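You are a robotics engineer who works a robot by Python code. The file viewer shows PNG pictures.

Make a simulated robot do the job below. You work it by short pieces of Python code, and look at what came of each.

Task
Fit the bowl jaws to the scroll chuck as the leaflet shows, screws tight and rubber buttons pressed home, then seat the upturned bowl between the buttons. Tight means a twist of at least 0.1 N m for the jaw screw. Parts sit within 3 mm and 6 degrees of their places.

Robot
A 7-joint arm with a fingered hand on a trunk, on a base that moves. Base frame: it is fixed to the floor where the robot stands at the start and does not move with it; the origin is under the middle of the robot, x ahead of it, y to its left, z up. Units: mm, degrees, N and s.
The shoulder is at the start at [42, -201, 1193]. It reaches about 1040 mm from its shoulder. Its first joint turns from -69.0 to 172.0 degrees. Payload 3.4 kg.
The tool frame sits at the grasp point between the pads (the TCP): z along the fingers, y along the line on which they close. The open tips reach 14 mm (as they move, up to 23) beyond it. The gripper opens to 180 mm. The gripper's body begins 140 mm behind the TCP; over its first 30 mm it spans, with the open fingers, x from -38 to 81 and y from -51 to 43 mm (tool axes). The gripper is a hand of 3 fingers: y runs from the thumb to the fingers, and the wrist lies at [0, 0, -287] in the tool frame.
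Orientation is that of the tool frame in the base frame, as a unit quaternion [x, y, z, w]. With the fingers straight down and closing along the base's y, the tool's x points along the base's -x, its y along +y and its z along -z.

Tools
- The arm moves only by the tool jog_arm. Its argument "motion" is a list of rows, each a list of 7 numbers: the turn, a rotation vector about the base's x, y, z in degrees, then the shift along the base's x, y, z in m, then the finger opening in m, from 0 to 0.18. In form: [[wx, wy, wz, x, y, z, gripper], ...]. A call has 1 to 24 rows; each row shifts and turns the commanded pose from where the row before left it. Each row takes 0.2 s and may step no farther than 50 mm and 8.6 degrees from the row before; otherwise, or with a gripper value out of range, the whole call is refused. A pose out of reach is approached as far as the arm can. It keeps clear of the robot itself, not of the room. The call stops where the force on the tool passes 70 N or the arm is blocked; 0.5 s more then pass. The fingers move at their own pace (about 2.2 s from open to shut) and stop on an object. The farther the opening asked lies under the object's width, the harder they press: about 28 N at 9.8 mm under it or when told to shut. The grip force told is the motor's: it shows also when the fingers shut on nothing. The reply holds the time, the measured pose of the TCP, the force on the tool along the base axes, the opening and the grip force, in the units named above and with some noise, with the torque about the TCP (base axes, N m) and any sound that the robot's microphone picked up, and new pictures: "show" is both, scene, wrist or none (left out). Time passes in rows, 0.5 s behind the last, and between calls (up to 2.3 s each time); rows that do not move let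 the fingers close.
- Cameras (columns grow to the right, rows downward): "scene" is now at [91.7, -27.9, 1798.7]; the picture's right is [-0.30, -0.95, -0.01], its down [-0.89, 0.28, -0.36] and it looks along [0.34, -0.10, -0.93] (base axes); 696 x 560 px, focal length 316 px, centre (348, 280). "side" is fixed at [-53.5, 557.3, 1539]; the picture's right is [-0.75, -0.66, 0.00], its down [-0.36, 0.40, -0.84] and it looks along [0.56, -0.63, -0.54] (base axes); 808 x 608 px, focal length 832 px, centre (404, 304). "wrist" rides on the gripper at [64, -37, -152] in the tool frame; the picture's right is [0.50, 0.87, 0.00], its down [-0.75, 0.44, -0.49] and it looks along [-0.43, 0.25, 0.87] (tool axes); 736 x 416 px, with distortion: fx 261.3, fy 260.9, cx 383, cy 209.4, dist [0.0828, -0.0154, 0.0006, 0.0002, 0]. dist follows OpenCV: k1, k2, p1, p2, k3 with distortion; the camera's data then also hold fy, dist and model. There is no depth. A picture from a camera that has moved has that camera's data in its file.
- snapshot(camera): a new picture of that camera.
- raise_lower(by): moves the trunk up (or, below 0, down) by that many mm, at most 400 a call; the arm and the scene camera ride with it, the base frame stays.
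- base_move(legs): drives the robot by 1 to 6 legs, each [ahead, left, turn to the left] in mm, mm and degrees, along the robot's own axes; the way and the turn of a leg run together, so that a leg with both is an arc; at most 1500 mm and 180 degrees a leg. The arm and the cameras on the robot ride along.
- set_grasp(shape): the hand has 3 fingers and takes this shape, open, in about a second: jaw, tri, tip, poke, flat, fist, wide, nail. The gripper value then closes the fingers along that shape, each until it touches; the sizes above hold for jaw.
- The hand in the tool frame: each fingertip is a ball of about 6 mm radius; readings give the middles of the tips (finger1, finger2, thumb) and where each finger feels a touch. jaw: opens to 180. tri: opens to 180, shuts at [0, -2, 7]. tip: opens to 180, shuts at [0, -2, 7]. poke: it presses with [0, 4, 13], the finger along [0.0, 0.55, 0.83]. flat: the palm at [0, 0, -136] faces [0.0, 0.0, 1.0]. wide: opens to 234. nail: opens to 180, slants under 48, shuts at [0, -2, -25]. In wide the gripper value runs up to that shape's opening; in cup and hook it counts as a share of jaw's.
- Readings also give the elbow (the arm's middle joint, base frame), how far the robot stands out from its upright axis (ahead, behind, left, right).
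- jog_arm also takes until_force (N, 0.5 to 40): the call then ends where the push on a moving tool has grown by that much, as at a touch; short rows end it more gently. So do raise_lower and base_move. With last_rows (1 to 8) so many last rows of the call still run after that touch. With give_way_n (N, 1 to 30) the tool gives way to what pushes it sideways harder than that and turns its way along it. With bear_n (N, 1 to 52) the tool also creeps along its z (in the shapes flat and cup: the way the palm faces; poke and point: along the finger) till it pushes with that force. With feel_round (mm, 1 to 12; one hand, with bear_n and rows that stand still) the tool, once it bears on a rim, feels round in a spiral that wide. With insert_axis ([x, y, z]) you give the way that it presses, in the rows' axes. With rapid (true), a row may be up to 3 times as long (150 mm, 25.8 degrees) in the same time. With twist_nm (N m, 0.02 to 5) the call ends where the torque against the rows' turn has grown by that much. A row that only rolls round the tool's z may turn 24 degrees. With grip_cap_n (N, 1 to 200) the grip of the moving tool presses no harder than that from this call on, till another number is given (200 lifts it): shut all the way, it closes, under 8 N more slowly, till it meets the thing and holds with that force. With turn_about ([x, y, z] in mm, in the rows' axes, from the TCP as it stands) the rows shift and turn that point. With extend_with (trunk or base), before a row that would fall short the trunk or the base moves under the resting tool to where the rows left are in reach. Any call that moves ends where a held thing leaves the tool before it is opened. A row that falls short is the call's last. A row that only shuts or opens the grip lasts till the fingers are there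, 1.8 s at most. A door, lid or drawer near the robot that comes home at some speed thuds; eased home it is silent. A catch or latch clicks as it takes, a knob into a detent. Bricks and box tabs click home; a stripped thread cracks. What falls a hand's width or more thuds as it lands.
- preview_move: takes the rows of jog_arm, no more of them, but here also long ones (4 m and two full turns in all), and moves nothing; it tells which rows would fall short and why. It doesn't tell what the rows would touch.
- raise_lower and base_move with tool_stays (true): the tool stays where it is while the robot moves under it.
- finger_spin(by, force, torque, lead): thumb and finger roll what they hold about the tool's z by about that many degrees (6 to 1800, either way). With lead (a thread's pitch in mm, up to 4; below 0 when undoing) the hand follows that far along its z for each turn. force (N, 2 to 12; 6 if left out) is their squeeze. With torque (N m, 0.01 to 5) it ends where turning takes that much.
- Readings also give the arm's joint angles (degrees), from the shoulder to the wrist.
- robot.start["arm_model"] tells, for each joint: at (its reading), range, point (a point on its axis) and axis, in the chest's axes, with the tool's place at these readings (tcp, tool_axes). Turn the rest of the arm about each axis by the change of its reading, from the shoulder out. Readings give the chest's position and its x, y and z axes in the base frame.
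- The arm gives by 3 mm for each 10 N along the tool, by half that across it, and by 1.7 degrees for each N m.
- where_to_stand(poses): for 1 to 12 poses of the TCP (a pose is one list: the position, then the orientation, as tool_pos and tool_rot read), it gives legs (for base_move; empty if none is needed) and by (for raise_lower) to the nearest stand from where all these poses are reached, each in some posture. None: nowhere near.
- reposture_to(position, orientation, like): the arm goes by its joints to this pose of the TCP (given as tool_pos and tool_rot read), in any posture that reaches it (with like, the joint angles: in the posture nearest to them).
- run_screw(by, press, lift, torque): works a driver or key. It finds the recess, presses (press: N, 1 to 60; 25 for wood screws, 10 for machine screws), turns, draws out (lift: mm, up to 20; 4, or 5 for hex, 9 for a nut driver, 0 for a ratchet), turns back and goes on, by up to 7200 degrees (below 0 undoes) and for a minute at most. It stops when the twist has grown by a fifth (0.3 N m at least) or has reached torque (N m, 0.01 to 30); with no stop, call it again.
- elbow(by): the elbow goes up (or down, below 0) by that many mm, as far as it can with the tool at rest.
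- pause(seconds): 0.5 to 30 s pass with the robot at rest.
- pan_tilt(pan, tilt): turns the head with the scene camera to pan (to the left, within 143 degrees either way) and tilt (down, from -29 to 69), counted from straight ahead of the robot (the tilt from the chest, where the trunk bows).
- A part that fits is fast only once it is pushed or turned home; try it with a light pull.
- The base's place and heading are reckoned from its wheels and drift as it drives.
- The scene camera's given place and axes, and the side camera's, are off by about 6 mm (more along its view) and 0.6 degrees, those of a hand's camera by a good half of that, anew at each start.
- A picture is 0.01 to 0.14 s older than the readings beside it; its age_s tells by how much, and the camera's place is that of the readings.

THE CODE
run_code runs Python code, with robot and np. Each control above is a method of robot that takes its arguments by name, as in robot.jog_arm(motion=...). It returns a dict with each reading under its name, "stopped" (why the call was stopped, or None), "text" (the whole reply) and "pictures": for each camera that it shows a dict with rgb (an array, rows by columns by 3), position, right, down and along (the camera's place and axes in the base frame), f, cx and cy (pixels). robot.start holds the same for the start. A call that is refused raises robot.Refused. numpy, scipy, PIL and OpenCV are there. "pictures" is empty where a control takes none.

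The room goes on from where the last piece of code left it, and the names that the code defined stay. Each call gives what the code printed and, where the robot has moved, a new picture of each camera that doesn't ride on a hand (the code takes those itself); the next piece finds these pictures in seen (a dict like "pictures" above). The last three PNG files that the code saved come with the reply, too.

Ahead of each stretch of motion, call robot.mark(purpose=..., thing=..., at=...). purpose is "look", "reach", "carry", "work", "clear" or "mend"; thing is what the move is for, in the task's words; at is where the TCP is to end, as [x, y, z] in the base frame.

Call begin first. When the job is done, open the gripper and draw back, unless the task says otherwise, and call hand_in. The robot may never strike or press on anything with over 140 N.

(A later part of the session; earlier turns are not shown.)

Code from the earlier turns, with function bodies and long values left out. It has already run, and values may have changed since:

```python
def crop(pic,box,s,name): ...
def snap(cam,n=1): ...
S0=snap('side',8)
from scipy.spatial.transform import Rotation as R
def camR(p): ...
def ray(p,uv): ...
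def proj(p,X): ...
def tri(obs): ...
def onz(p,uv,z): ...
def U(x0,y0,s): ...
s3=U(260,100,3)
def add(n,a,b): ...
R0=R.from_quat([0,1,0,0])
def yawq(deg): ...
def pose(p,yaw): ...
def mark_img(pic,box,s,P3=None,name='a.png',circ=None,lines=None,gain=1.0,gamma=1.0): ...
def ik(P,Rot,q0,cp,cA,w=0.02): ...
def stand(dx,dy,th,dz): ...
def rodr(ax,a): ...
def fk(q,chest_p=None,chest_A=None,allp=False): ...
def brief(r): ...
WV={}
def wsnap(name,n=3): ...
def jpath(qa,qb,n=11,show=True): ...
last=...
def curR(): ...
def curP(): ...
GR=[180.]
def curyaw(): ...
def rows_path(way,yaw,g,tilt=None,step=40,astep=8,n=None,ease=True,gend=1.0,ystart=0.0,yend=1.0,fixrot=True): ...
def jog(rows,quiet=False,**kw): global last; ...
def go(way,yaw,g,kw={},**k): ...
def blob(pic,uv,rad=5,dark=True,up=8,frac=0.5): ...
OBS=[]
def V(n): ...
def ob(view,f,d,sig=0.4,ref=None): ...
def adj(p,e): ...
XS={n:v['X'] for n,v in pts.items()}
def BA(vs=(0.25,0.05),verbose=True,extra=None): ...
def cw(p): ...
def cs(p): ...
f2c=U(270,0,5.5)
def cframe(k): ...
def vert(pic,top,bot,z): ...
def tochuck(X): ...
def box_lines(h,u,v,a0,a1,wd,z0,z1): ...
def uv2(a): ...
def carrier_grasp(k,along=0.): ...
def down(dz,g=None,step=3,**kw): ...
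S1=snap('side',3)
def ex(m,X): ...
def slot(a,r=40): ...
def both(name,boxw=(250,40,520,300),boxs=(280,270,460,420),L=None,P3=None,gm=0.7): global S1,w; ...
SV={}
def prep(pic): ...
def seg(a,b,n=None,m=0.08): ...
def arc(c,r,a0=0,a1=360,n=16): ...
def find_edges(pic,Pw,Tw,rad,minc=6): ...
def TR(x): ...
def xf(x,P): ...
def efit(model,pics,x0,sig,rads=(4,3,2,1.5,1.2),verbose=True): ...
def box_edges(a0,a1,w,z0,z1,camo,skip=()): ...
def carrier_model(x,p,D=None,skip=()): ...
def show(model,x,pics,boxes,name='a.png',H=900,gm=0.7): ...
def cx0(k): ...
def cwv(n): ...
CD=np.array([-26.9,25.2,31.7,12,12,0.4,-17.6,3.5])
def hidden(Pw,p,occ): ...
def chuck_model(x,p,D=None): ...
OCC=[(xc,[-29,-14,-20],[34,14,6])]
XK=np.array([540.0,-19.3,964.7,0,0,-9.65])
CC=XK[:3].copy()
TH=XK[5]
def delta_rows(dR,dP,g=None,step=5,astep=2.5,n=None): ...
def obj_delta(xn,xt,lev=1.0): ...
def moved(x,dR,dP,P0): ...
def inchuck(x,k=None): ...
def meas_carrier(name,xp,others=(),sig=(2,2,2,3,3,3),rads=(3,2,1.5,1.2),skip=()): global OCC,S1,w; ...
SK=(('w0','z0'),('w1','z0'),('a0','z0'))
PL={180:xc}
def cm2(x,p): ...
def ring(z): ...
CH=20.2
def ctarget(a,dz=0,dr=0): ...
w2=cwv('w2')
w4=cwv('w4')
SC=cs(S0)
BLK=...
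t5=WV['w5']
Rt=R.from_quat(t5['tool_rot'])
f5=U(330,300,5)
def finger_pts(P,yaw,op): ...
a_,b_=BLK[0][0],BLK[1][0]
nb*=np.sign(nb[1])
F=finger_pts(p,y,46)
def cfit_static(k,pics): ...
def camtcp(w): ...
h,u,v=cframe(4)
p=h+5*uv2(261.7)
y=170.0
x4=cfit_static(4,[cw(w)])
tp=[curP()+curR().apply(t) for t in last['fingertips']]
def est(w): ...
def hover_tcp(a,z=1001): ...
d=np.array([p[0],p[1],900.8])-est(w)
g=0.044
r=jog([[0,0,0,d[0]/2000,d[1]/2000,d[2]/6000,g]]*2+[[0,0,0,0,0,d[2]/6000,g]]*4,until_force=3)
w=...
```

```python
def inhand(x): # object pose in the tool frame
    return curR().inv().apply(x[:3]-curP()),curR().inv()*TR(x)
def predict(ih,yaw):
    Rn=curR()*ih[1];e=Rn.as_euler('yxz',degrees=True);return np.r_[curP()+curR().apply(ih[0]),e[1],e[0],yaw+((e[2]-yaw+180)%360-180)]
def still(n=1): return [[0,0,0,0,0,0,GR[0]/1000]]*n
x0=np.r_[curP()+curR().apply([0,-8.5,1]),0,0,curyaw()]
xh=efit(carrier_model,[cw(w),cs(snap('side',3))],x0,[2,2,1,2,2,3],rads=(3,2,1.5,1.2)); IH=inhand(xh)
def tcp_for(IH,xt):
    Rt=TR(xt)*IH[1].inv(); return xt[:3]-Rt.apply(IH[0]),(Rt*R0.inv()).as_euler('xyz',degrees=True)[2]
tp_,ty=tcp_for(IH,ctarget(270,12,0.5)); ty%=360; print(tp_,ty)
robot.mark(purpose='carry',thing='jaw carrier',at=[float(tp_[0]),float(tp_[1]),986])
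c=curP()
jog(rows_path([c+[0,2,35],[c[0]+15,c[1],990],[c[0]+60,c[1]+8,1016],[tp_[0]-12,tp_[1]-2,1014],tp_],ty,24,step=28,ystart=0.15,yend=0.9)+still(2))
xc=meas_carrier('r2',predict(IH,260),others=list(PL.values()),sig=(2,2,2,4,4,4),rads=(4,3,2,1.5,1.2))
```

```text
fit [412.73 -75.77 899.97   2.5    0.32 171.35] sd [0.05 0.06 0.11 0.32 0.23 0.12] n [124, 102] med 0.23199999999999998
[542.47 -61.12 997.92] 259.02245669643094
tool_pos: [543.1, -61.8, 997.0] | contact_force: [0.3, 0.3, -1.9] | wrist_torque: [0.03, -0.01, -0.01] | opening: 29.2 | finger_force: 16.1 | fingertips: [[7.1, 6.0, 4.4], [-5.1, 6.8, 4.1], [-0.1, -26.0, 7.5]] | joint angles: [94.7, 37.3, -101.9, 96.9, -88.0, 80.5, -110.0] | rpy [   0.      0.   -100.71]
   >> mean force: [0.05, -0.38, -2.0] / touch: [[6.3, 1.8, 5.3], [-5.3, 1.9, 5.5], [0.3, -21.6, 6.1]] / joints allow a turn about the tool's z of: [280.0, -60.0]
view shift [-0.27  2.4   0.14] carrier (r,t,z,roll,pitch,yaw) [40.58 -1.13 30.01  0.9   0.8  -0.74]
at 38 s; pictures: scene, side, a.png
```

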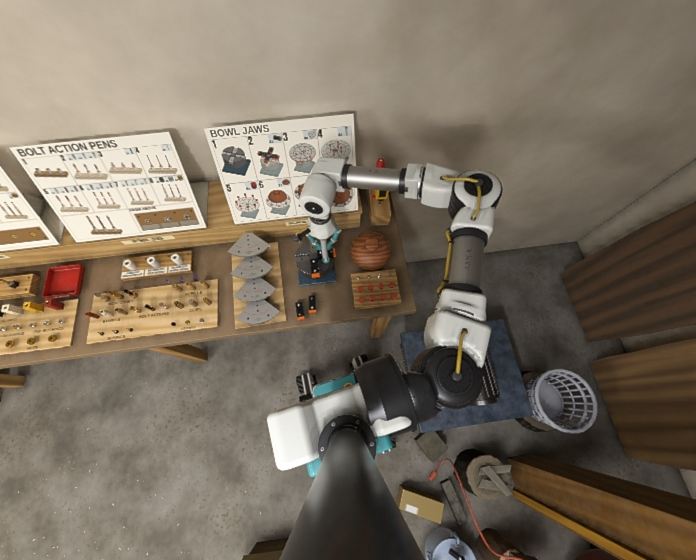

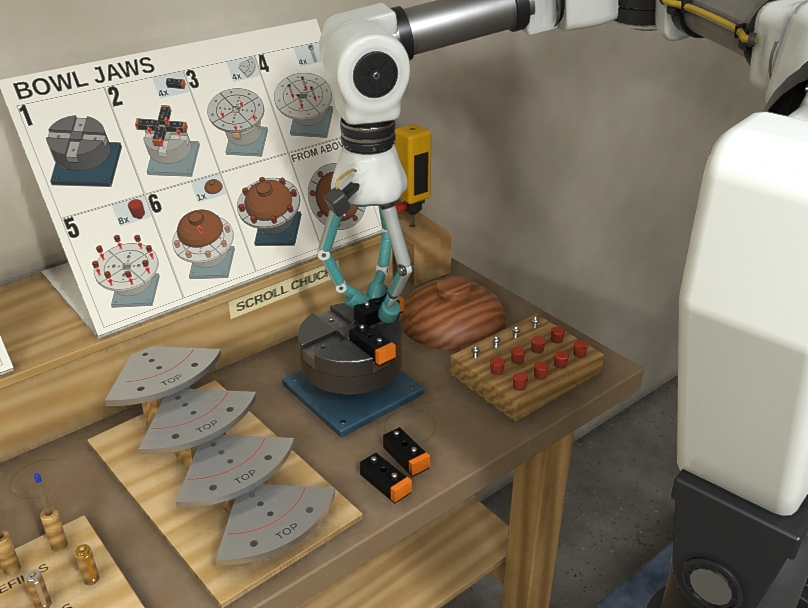

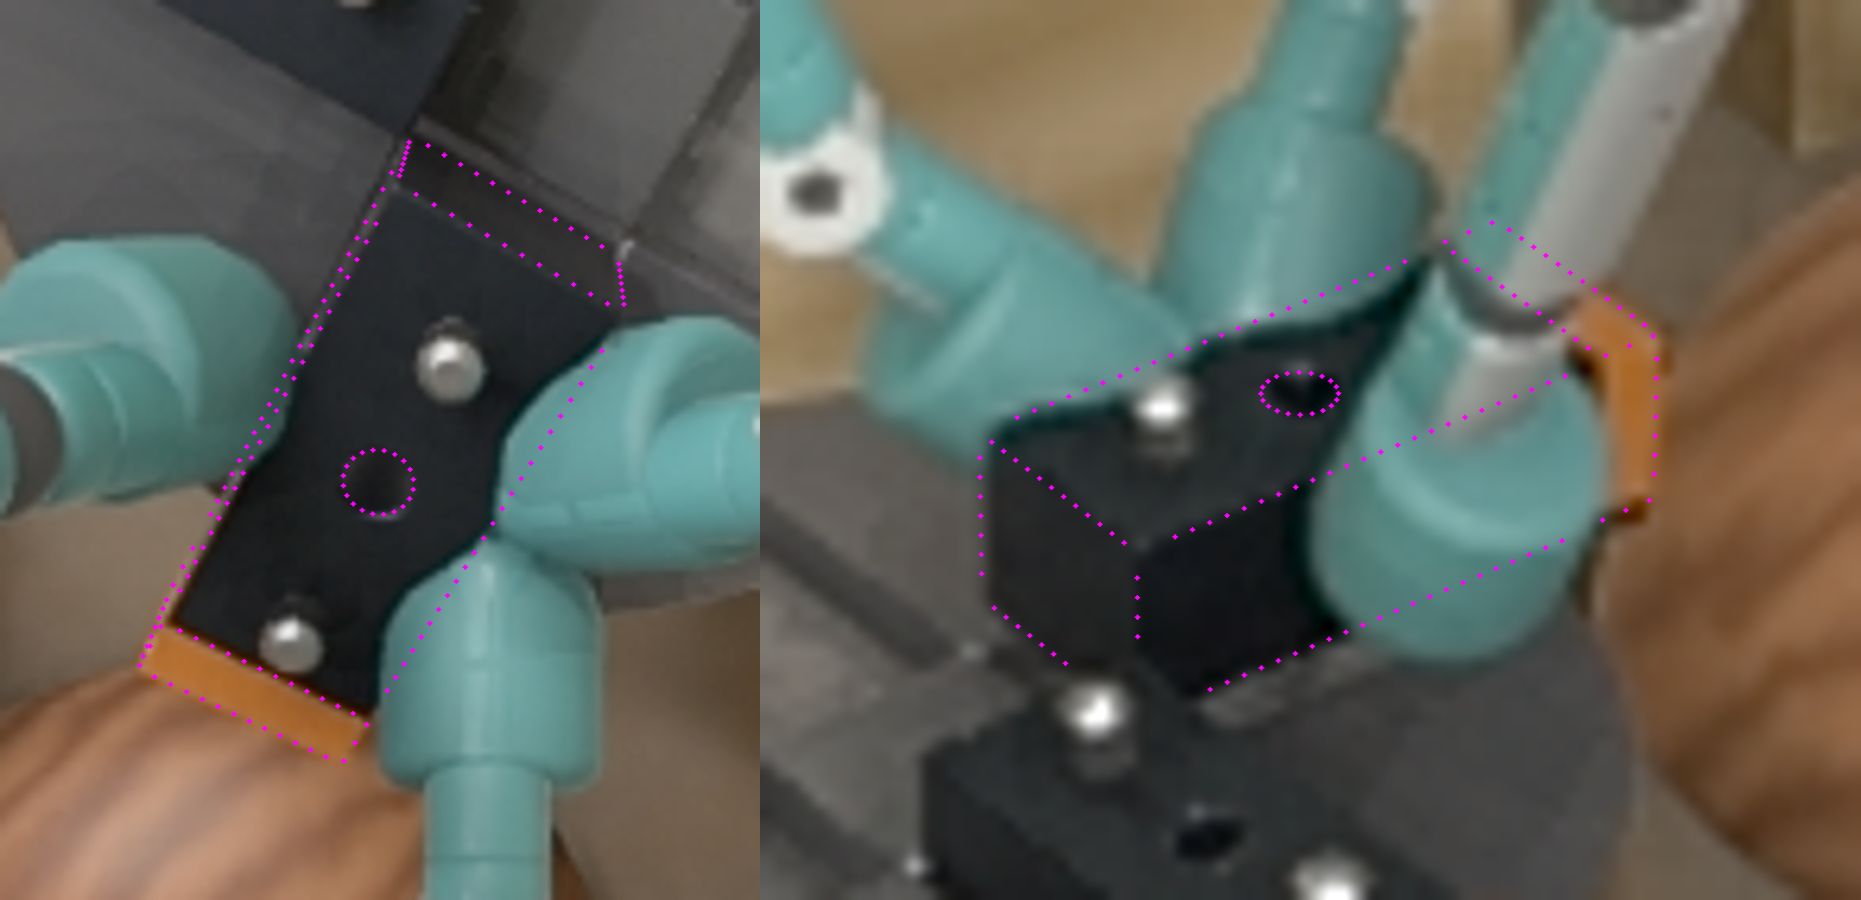

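```python
show(chuck_model,XK,[cw(w),cw(WV['n5'])],[(230,0,560,260),(230,0,560,260)],'b.png',H=780)
mark_img(cw(w),(0,0,736,416),2,list(XS.values()),'a.png',gamma=0.7)
```

```text
at 38 s; pictures: b.png, a.png
```

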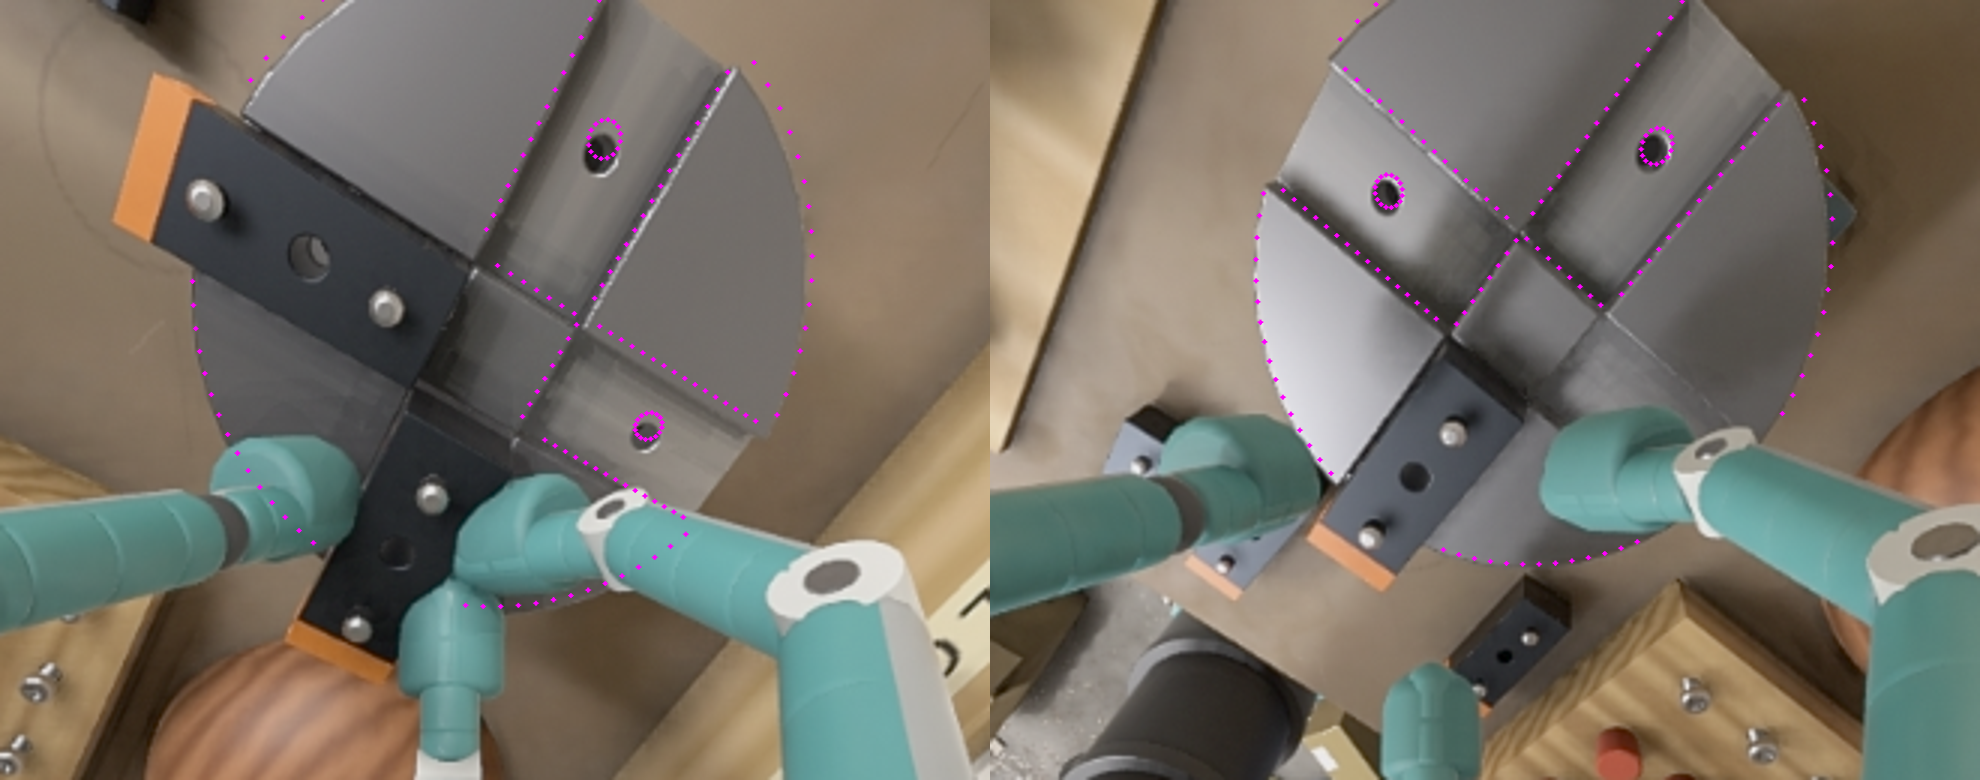

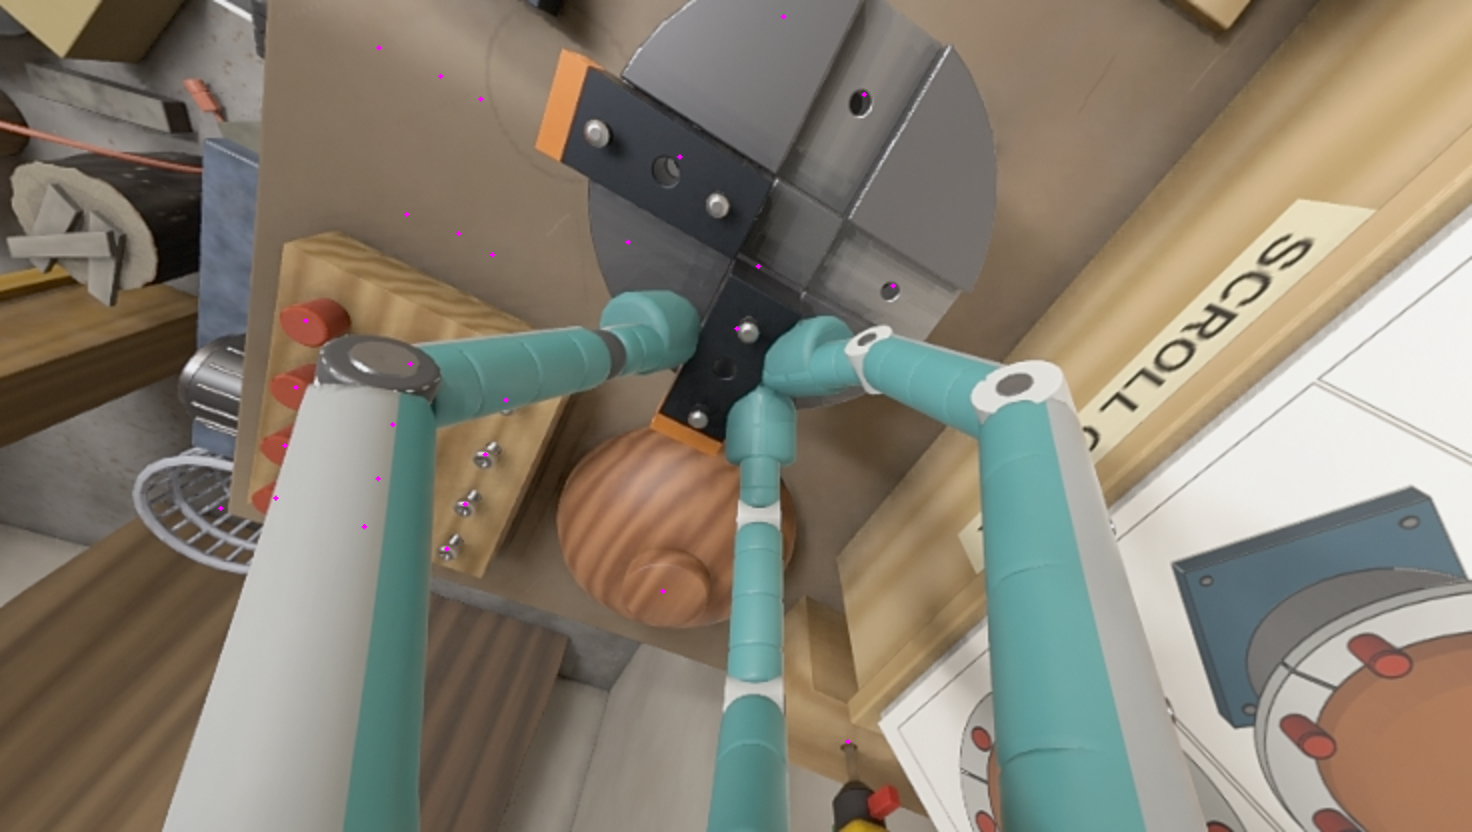

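```python
def fuse(n):
    w=WV[n]
    if 'fused' not in w:
        w['position']=w['position']+(w['tool_pos']-camtcp(w))/2; w['fused']=True
for n in WV: fuse(n)
_ws=wsnap
def wsnap(name,n=3):
    p=_ws(name,n); fuse(name); return p
KP={'kF':[45,0,6.5],'kL':[0,45,6.5],'kN':[-45,0,6.5],'kR':[0,-45,6.5]}
def add_chuck(view,occ,x0=None):
    global OCC
    OCC=[(o,[-30,-15,-21],[35,15,7]) for o in occ]
    pic=cs(S0) if view=='side' else cw(WV[view])
    k=efit(chuck_model,[pic],XK if x0 is None else x0,[3,3,3,.5,.5,.5],rads=(5,3,2,1.5,1.2),verbose=False)
    for n,q in KP.items(): OBS.append((view,n,proj(pic,xf(k,np.array(q,float))),0.3))
    print(view,k-XK)
add_chuck('side',[]);add_chuck('w2',[]);add_chuck('w3',[])
add_chuck('n1',[np.array([496.7,-10.3,999.8,0,0,164.5])]);add_chuck('n2',[ctarget(180,7)]);add_chuck('n4',[PL[180]]);add_chuck('n5',[PL[180]]);add_chuck('r2',[PL[180],xc],XK+[0,-2,0,0,0,0])
ob('n1',U(250,40,5),dict(c2h=(280,816),c4h=(750,974),s1=(1090,1000),u1=(977,1134),u5=(868,1242)),0.4)
ob('n5',U(230,0,3),dict(c4h=(515,657),s1=(702,696),s2=(771,747)),0.5)
ob('r2',U(0,0,2),dict(s2=(484,459),s3=(464,508),s4=(447,552),edhole=(849,746)),0.7)
ob('r0',U(260,80,5),dict(c4h=(551,472),c4i=(608,385),c4o=(494,590),u1=(935,720),u5=(768,920),u2=(1148,836)),0.5)
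def ex(m,X): return np.array([(np.mean([X[f'c{k}h'][2] for k in(1,2,3,4)])-900.3)/0.8])
names=BA(vs=(0.5,0.08),extra=ex)
def update_chuck():
    global XK,CC,TH
    K=np.array([XS[n] for n in KP]);c=K.mean(0);u=XS['kF']-XS['kN'];v=XS['kL']-XS['kR']
    TH=(np.degrees(np.arctan2(u[1],u[0]))+np.degrees(np.arctan2(v[1],v[0]))-90)/2;CC=c-[0,0,6.5];XK=np.r_[CC,0,0,TH];print('chuck',XK,K[:,2])
old=XK.copy();update_chuck()
def rebase(x,old):
    Rd=R.from_euler('z',XK[5]-old[5],degrees=True);return np.r_[XK[:3]+Rd.apply(x[:3]-old[:3]),x[3],x[4],x[5]+XK[5]-old[5]]
PL={a:rebase(x,old) for a,x in PL.items()};xc=rebase(xc,old)
```

```text
side [ 0.08 -0.54 -0.52  0.06  0.19 -0.06]
w2 [-0.41  0.16  0.59 -0.54  0.45  0.03]
w3 [ 0.05 -0.02 -1.17 -0.87  1.39 -0.09]
n1 [ 0.12  0.1  -0.44 -0.34 -0.32  0.07]
n2 [-0.3   0.09  0.41 -0.52 -0.5   0.16]
n4 [ 0.29  1.64  0.36 -0.58 -0.48  0.02]
n5 [-0.74  0.35  0.79 -0.12 -0.79  0.16]
r2 [ 0.13 -1.98 -0.09 -0.66 -0.15  0.04]
side [-0.88 -7.49 -1.1   0.4  -0.08 -0.15]
scene [ 0.95  3.84  8.76 -0.18 -0.24 -0.1 ]
mount [ 3.45 -0.38  4.    0.22 -0.13 -0.01]
mount sd [0.47 0.62 0.89 0.09 0.11 0.16]  point sd [0.86 0.77 1.14]
side rms 0.14 [] 
scene rms 0.22 [] 
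n1 rms 0.13 [] [-0.14  0.25 -0.2   0.04  0.02 -0.02]
n2 rms 0.07 [] [ 0.03 -0.16  0.14 -0.01  0.01 -0.01]
n4 rms 0.12 [] [ 0.93  0.76  0.6   0.06 -0.06  0.01]
n5 rms 0.45 [('s1', [0.7, 0.7])] [ 0.2  -0.37 -0.26  0.01 -0.06 -0.04]
r0 rms 0.25 [] [ 0.09 -0.18  0.28 -0.02 -0.    0.03]
r2 rms 0.3 [] [ 0.02 -0.33  0.03 -0.04 -0.01  0.01]
w2 rms 0.14 [] [-0.28 -0.06 -0.11 -0.    0.11 -0.04]
w3 rms 0.21 [] [-0.35  0.35 -0.3  -0.03 -0.02  0.02]
w4 rms 0.18 [] [-0.09  0.37  0.04  0.03 -0.    0.03]
w5 rms 0.17 [] [-0.1  -0.54 -0.09 -0.03  0.01  0.  ]
chuck [540.86 -19.9  965.2    0.     0.    -9.76] [971.23 971.84 971.77 971.95]
at 38 s; pictures: none, as the robot has not moved
```

```python
def carrier_model(x,p,D=None,skip=()):
    D=CD if D is None else D;camo=TR(x).inv().apply(p['position']-x[:3])
    E=box_edges(D[0],D[1],D[3],-19.2,0,camo,('a1',)+tuple(skip))+box_edges(D[1],D[2],D[4],-18.5,D[5],camo,tuple(skip)+('z0',))+[(*arc([0,0,0],D[7],n=20),True)]
    for i in (12,14,15):
        if camo[0]<D[1]: E[i]=(E[i][0],E[i][1],False)
    P_=np.vstack([e[0] for e in E]);T_=np.vstack([e[1] for e in E]);v=np.concatenate([np.full(len(e[0]),bool(e[2])) for e in E])
    return xf(x[:6],P_),TR(x).apply(T_),v
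def reg(w,occ):
    global OCC
    OCC=occ; pw=cw(w)
    k=efit(chuck_model,[pw],XK,[.6,.6,.3,.03,.03,.1],rads=(3,2,1.5,1.2),verbose=False); pw=dict(pw); pw['position']=pw['position']+XK[:3]-k[:3]
    return pw,XK[:3]-k[:3]
def meas_carrier(name,xp,others=(),sig=(2,2,2,3,3,3),rads=(3,2,1.5,1.2),skip=(),new=True):
    global w,S1
    if new: w=wsnap(name,4); S1=snap('side',5); SV[name]=S1
    ps=cs(S1); oc=[(o,[-27,-12.5,-20],[32,12.5,1]) for o in others]
    pw,sh=reg(w,[(xp,[-30,-15,-22],[35,15,7])]+[(o,[-29,-14,-20],[34,14,6]) for o in others])
    def m(x,p):
        P_,T_,v=carrier_model(x,p,skip=skip); return P_,T_,v&~hidden(P_,p,oc)
    x=efit(m,[pw,ps],xp,sig,rads=rads,verbose=False); show(m,x,[pw,ps],[22,16])
    print('view shift',sh,'carrier (r,t,z,roll,pitch,yaw)',inchuck(x)); return x
xc=meas_carrier('r2',xc,list(PL.values()),new=False)
```

```text
view shift [-0.11  0.44  0.17] carrier (r,t,z,roll,pitch,yaw) [40.49 -1.2  30.55  2.42  1.66 -0.46]
at 38 s; pictures: a.png
```

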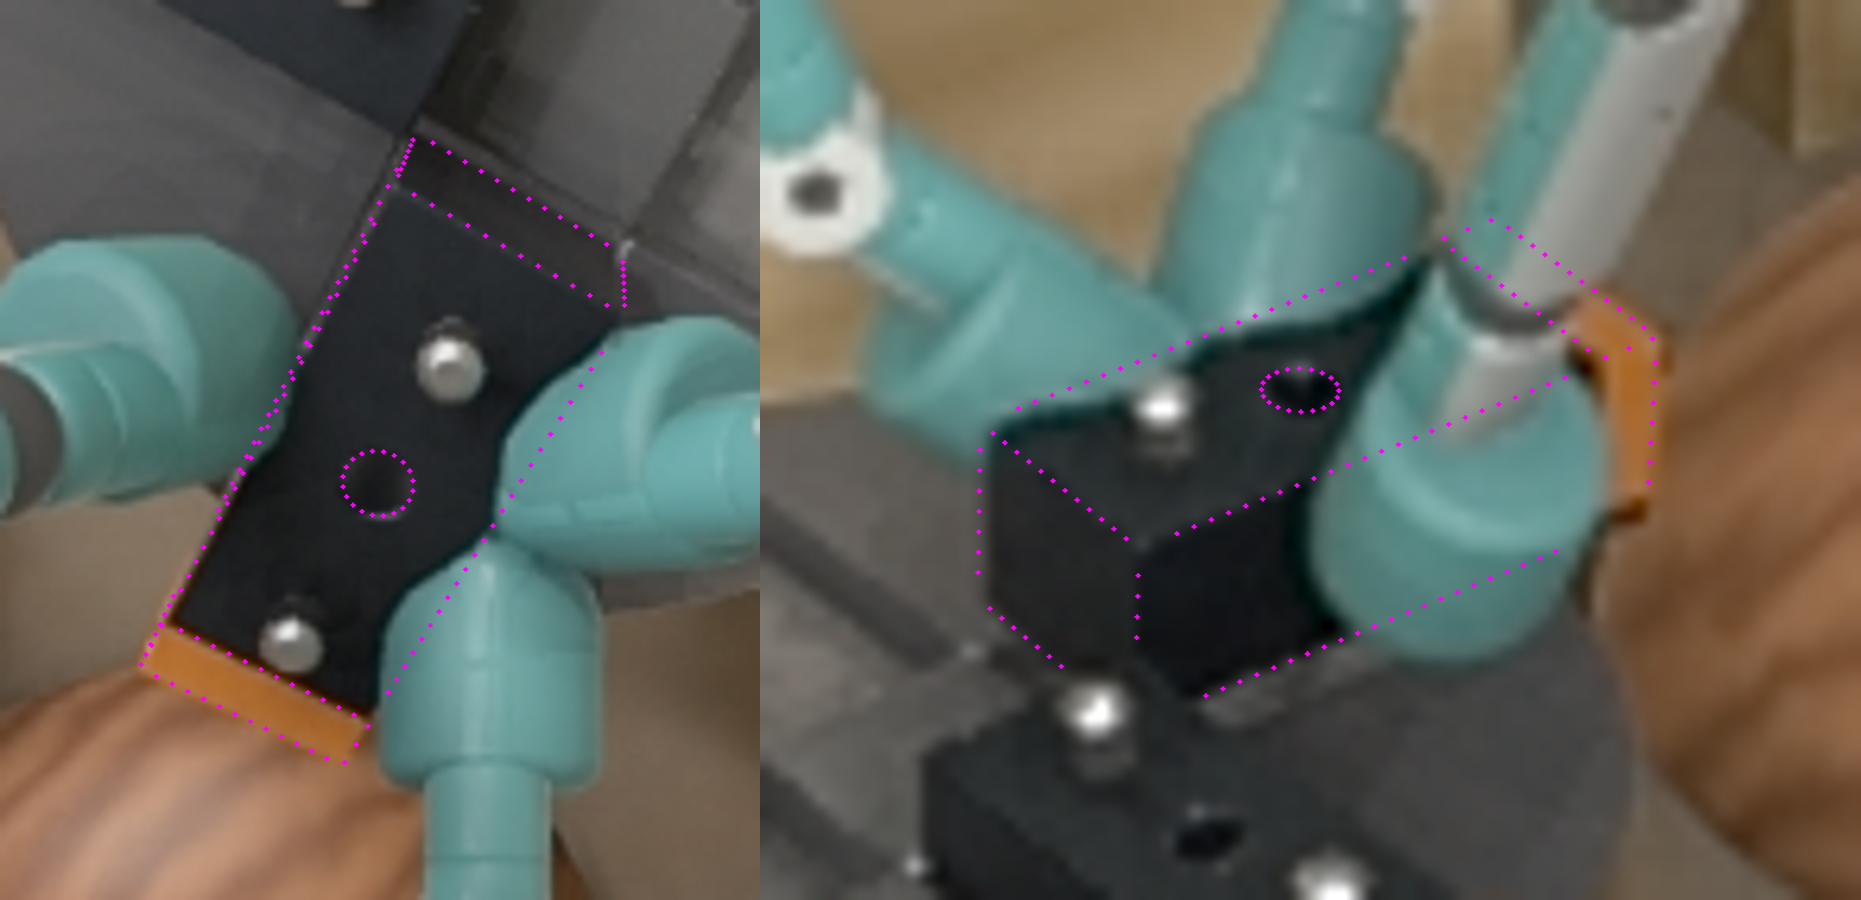

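```python
def seat_carrier(xc,a,name,ft=0.6,dr=0.3):
    xn=xc.copy(); xn[3]*=ft; xn[4]*=0.8
    dR,dP=obj_delta(xn,ctarget(a,8.0,dr)); g=GR[0]/1000
    jog(delta_rows(dR,dP,step=3)+still(1)+[[0,0,0,0,0,-0.0015,g]]*7,until_force=4)
    return meas_carrier(name,ctarget(a,1),list(PL.values()),skip=SK)
xc=seat_carrier(xc,270,'r3')
```

```text
tool_pos: [542.6, -60.7, 985.2] | contact_force: [0.1, 1.2, 0.6] | wrist_torque: [0.01, -0.03, -0.03] | opening: 29.5 | finger_force: 15.9 | fingertips: [[7.1, 6.0, 4.4], [-5.1, 6.8, 4.1], [-0.1, -26.0, 7.5]] | joint angles: [94.6, 35.8, -103.6, 94.4, -86.5, 80.5, -111.8] | rpy [  -1.6    -1.2  -100.37]
   >> touch: [[7.1, 2.2, 6.5], [-6.2, 1.8, 5.7], [-0.5, -22.3, 6.3]] / joints allow a turn about the tool's z of: [280.0, -60.0]
view shift [-0.11  0.32  0.56] carrier (r,t,z,roll,pitch,yaw) [40.35 -0.01 19.49  0.29  0.1  -0.1 ]
at 40 s; pictures: scene, side
```

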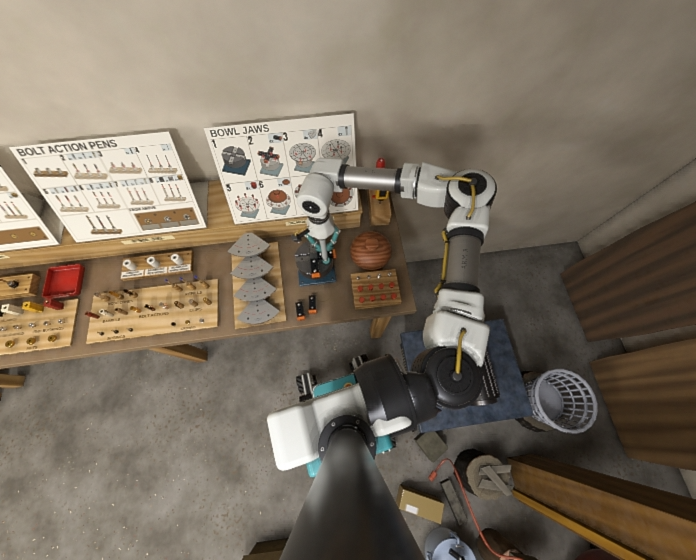

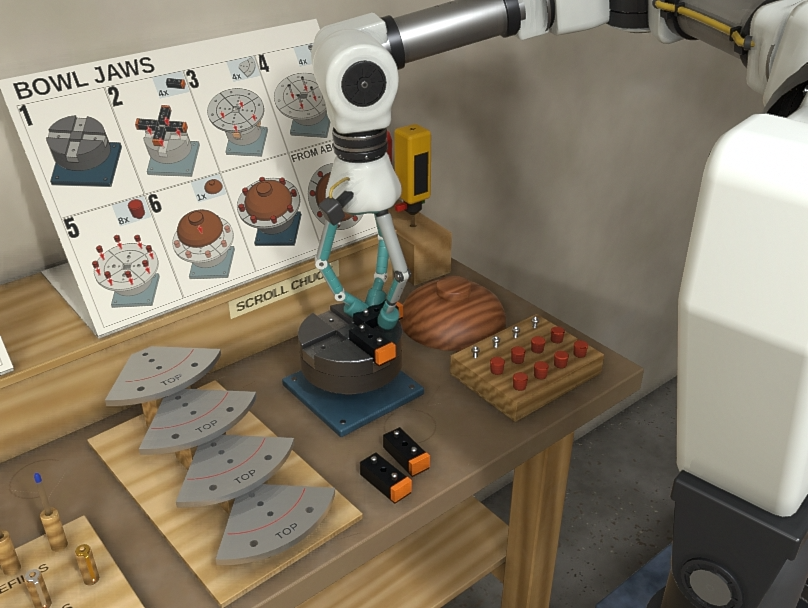

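```python
PL[270]=xc; CH=19.7
def release_rows(op=44): return [[0,0,0,0,0,0,op/1000],[0,0,0,0,0,0.004,op/1000],[0,0,0,0,0,0.010,op/1000],[0,0,0,0,0,0.016,op/1000]]
robot.mark(purpose='clear',thing='jaw carrier',at=[542,-61,1015])
jog(release_rows())
xc=meas_carrier('r4',PL[270],[PL[180]],skip=SK); PL[270]=xc
h,u,v=cframe(2); y=np.degrees(np.arctan2(u[1],u[0]))%360; p=h+7.5*uv2(y+90)
robot.mark(purpose='reach',thing='jaw carrier',at=[float(p[0]),float(p[1]),901])
jog(rows_path([[520,-45,1024],[440,10,1020],[p[0]+4,p[1],975],[p[0],p[1],924]],y,44,step=28,yend=0.8)+still(1))
w=wsnap('f0'); x4=cfit_static(2,[cw(w)]); print(x4,cx0(2),est(w),p)
tp=[curP()+curR().apply(t) for t in last['fingertips']]
mark_img(cw(w),(260,80,520,290),5,[XS[n] for n in XS if n[:2] in ('c1','c2')],'b.png',[(t-[0,0,23],6) for t in tp],gamma=0.7)
```

```text
tool_pos: [542.4, -62.5, 1014.3] | contact_force: [-0.5, -0.6, -0.4] | wrist_torque: [0.01, -0.03, 0.01] | opening: 44.3 | finger_force: 0.1 | fingertips: [[25.6, 13.5, 7.4], [-24.2, 13.8, 7.0], [0.2, -28.6, 6.8]] | joint angles: [96.6, 36.2, -102.2, 95.0, -84.8, 83.0, -111.8] | rpy [  -1.69   -1.13 -100.37]
   >> joints allow a turn about the tool's z of: [290.0, -60.0]
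view shift [ 0.1   1.15 -0.27] carrier (r,t,z,roll,pitch,yaw) [40.19 -0.06 19.56 -0.47 -0.36 -0.44]
tool_pos: [412.0, 22.1, 924.0] | contact_force: [0.8, -0.3, 0.5] | wrist_torque: [-0.01, 0.01, -0.05] | opening: 44.3 | finger_force: 0.2 | fingertips: [[25.6, 13.5, 7.4], [-24.2, 13.8, 7.0], [0.2, -28.6, 6.8]] | joint angles: [92.6, 26.7, -110.0, 112.2, -95.4, 71.9, 10.2] | rpy [  0.14  -0.21 165.86]
   >> joints allow a turn about the tool's z of: [160.0, -180.0]
[412.24  28.51 899.67  -0.     0.   165.89] [411.83  28.16 900.73   0.     0.   165.97] [412.07  22.17 924.06] [410.01  20.88 900.73]
at 46 s; pictures: scene, side, b.png
```

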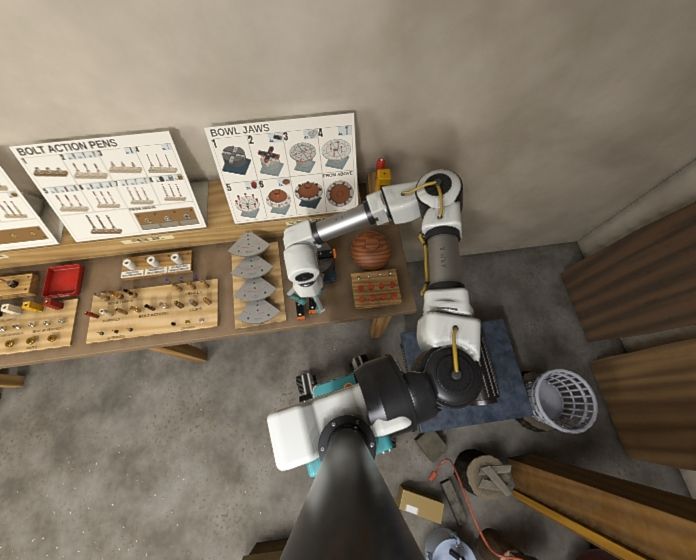

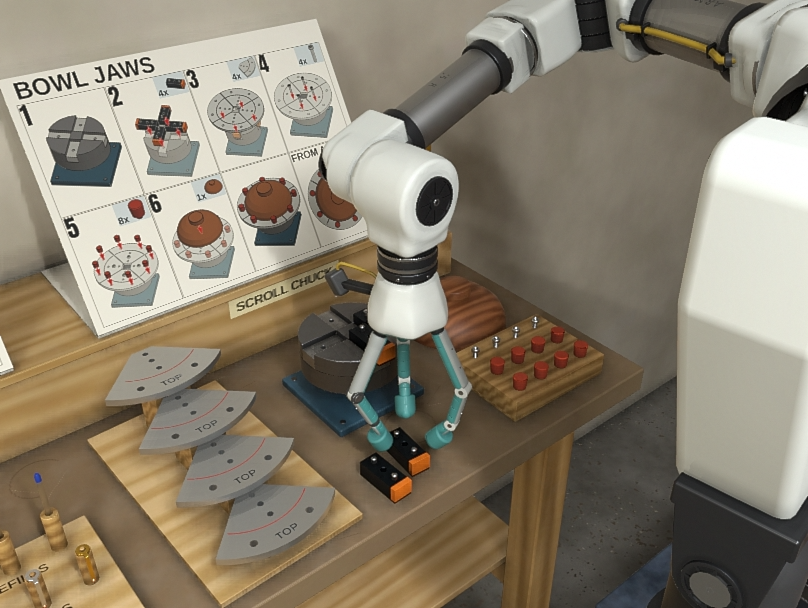

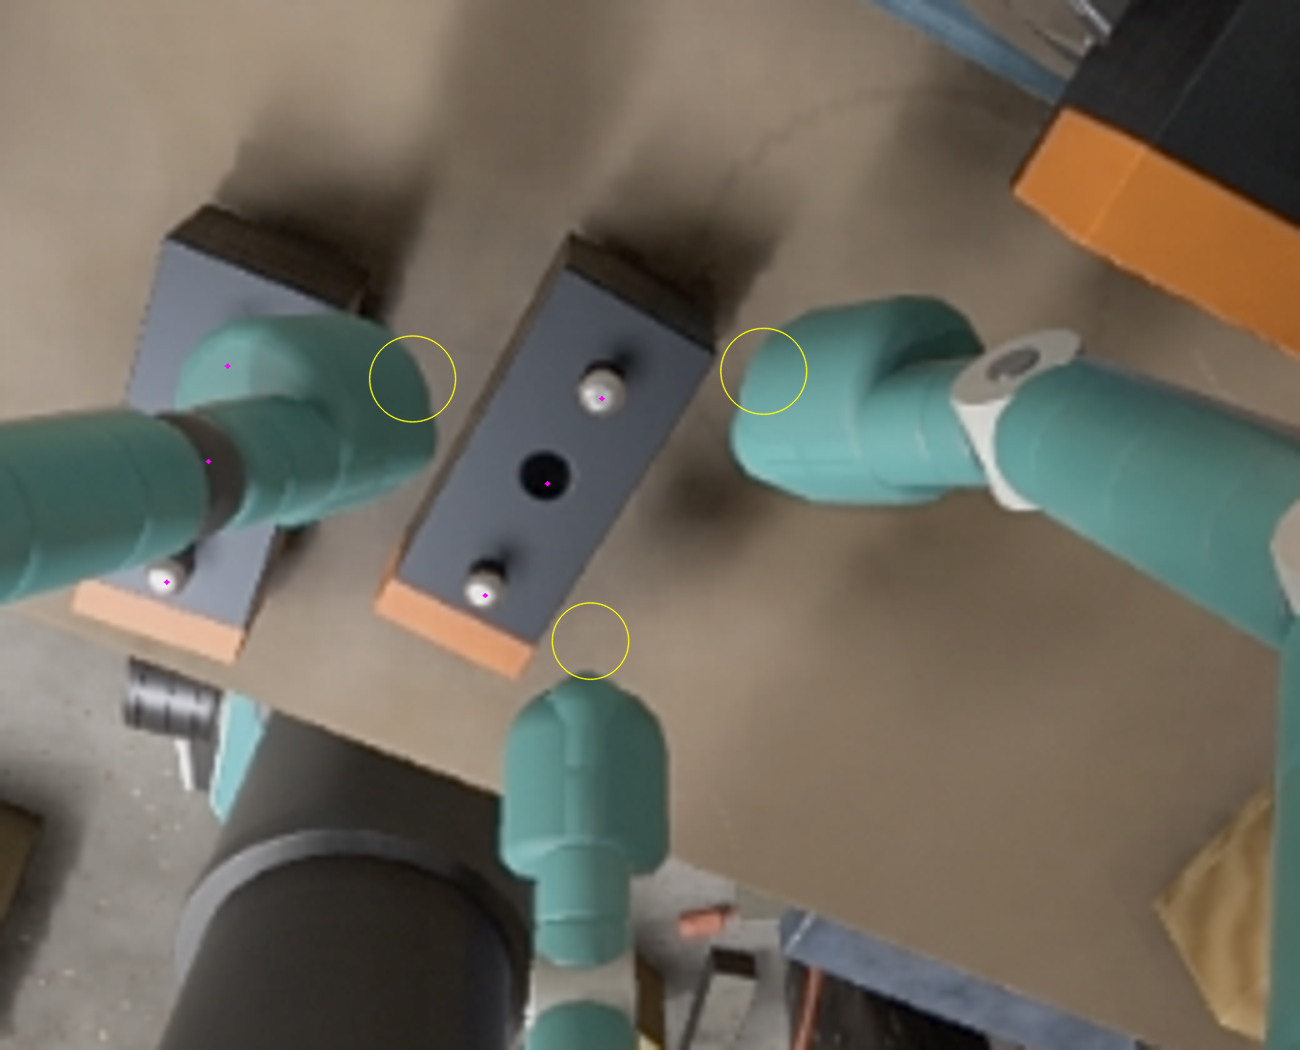

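```python
def pick_carrier(p,w,name):
    d=np.array([p[0],p[1],900.8])-est(w); d[:2]*=0.75; g=GR[0]/1000
    r=jog([[0,0,0,d[0]/2000,d[1]/2000,d[2]/5000,g]]*2+[[0,0,0,0,0,d[2]/5000,g]]*3,until_force=3)
    if r['stopped']: return None
    jog([[0,0,0,0,0,0,0.024]]*2)
    w=wsnap(name); x0=np.r_[curP()+curR().apply([0,-8.5,1]),0,0,curyaw()]; ps=cs(snap('side',3))
    xh=efit(carrier_model,[cw(w),ps],x0,[2,2,1,2,2,3],rads=(4,3,2,1.5,1.2)); show(carrier_model,xh,[cw(w),ps],[22,16],'b.png')
    return inhand(xh)
IH=pick_carrier(p,w,'f1'); print(IH[0],(IH[1]*R.from_euler('y',180,degrees=True)).as_euler('xyz',degrees=True))
```

```text
tool_pos: [409.4, 20.1, 901.5] | contact_force: [0.2, 0.9, 0.6] | wrist_torque: [-0.01, 0.02, -0.02] | opening: 44.3 | finger_force: 0.0 | fingertips: [[25.6, 13.5, 7.4], [-24.2, 13.8, 7.0], [0.2, -28.6, 6.8]] | joint angles: [90.5, 26.4, -111.2, 111.4, -97.9, 70.6, 10.5] | rpy [  0.16  -0.33 165.86]
   >> joints allow a turn about the tool's z of: [160.0, -180.0]
tool_pos: [409.8, 20.4, 901.3] | contact_force: [-0.3, -0.9, 0.3] | wrist_torque: [0.02, 0.01, 0.02] | opening: 26.7 | finger_force: 11.8 | fingertips: [[3.7, 7.7, 4.4], [-5.5, 8.2, 3.7], [0.3, -22.7, 7.2]] | joint angles: [90.5, 26.4, -111.2, 111.4, -97.9, 70.6, 10.5] | rpy [  0.14  -0.21 165.86]
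   >> mean force: [0.08, 0.1, 0.22] / touch: [[3.3, 4.8, 5.2], [-4.8, 4.6, 3.8], [0.0, -18.7, 6.6]] / joints allow a turn about the tool's z of: [160.0, -180.0]
fit [411.28  27.68 900.72   2.4    0.13 165.37] sd [0.05 0.05 0.1  0.32 0.2  0.11] n [121, 90] med 0.20800000000000002
[-0.34 -7.42  0.56] [-2.25  0.34  0.49]
at 49 s; pictures: scene, side, b.png
```

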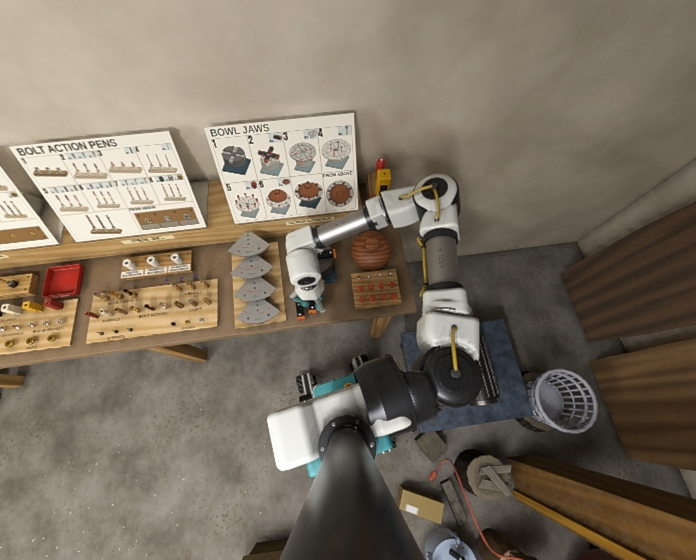

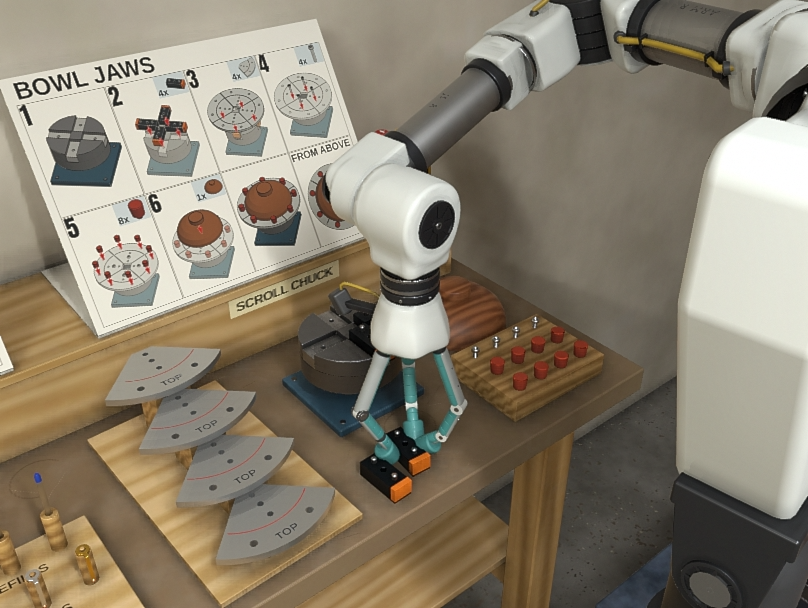

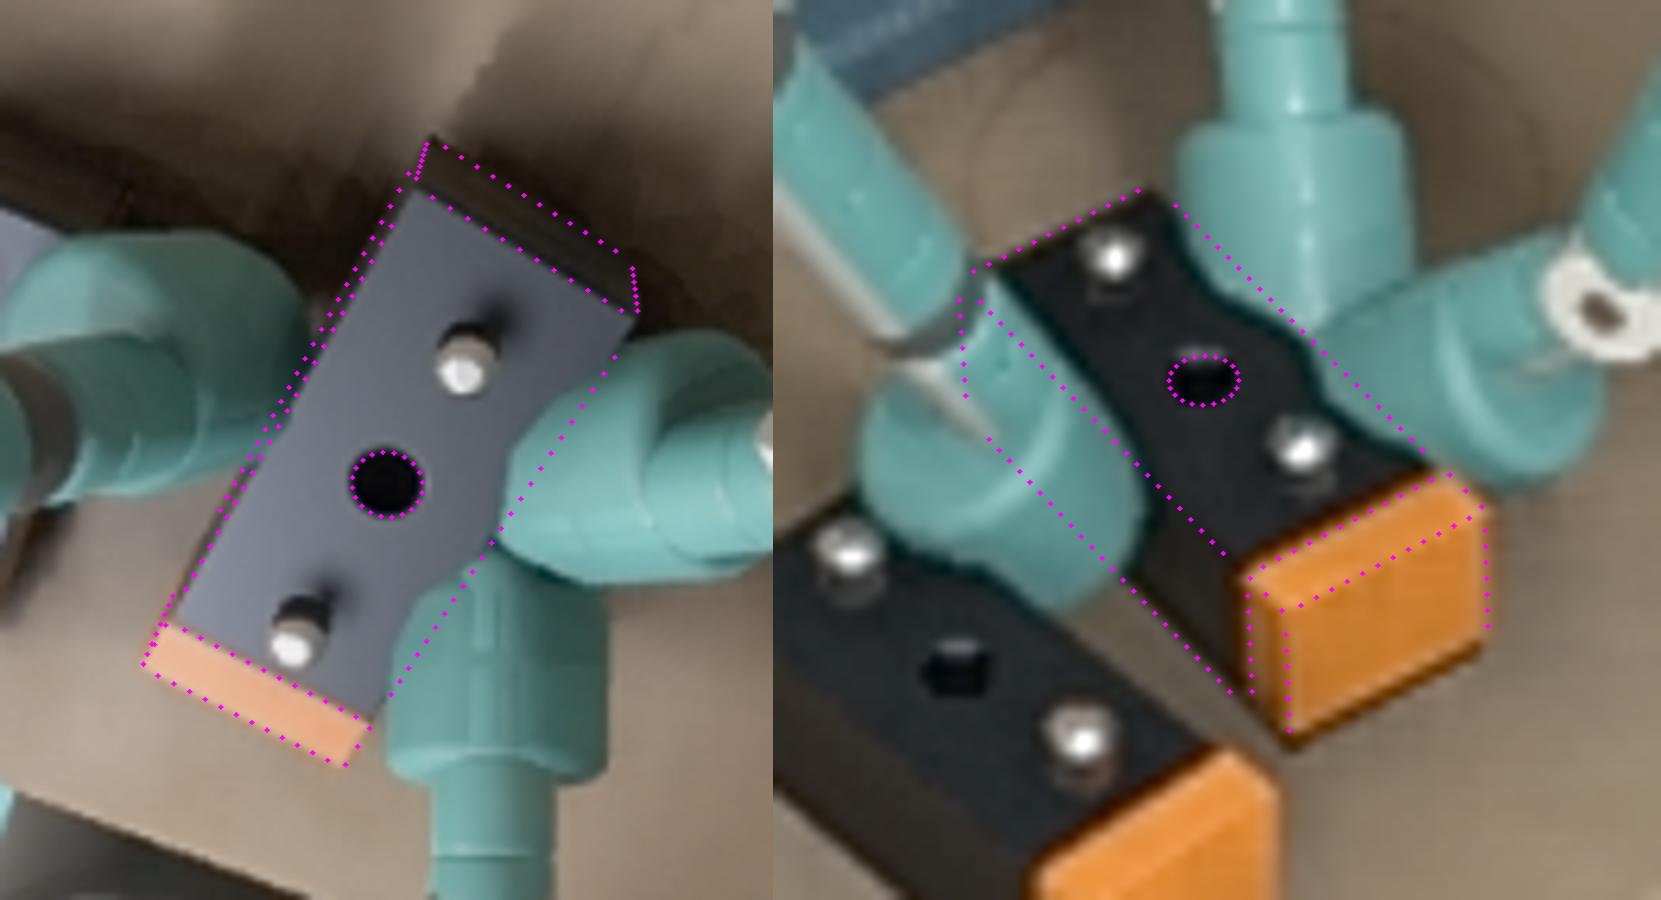

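```python
def tcp_flat(IH,xt):
    e=(IH[1]*R.from_euler('y',180,degrees=True)).as_euler('xyz',degrees=True); ty=xt[5]+e[2]
    return xt[:3]-yawq(ty).apply(IH[0]),ty
tp_,ty=tcp_flat(IH,ctarget(0,13,0.5)); print(tp_,ty)
robot.mark(purpose='carry',thing='jaw carrier',at=[float(tp_[0]),float(tp_[1]),986])
c=curP()
jog(rows_path([c+[0,0,35],[c[0]+12,c[1]+4,995],[c[0]+50,c[1]+8,1022],[540,10,1024],[tp_[0]-4,tp_[1]+2,1018],tp_],ty,24,step=28,astep=8.4,ystart=0.08,yend=0.93)+still(2))
xc=meas_carrier('f2',predict(IH,-10),others=list(PL.values()),sig=(2,2,2,3,3,3),rads=(4,3,2,1.5,1.2))
```

```text
[581.64 -19.39 998.46] -9.26582283071437
tool_pos: [582.3, -17.9, 996.3] | contact_force: [1.3, -0.7, -1.8] | wrist_torque: [-0.04, -0.02, 0.01] | opening: 29.0 | finger_force: 13.4 | fingertips: [[4.4, 7.6, 3.1], [-6.4, 7.7, 3.2], [0.3, -22.7, 7.2]] | joint angles: [99.2, 28.6, -108.0, 87.1, -81.5, 76.5, 155.3] | rpy [ 0.23  0.02 -8.95]
   >> mean force: [0.09, 0.01, -1.83] / touch: [[2.7, 5.1, 4.3], [-4.9, 4.8, 3.9], [0.0, -18.4, 5.9]] / joints allow a turn about the tool's z of: [20.0, -320.0]
view shift [-0.42  0.63  0.71] carrier (r,t,z,roll,pitch,yaw) [41.12  0.83 31.32  5.06  2.67 -0.01]
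at 56 s; pictures: scene, side, a.png
```

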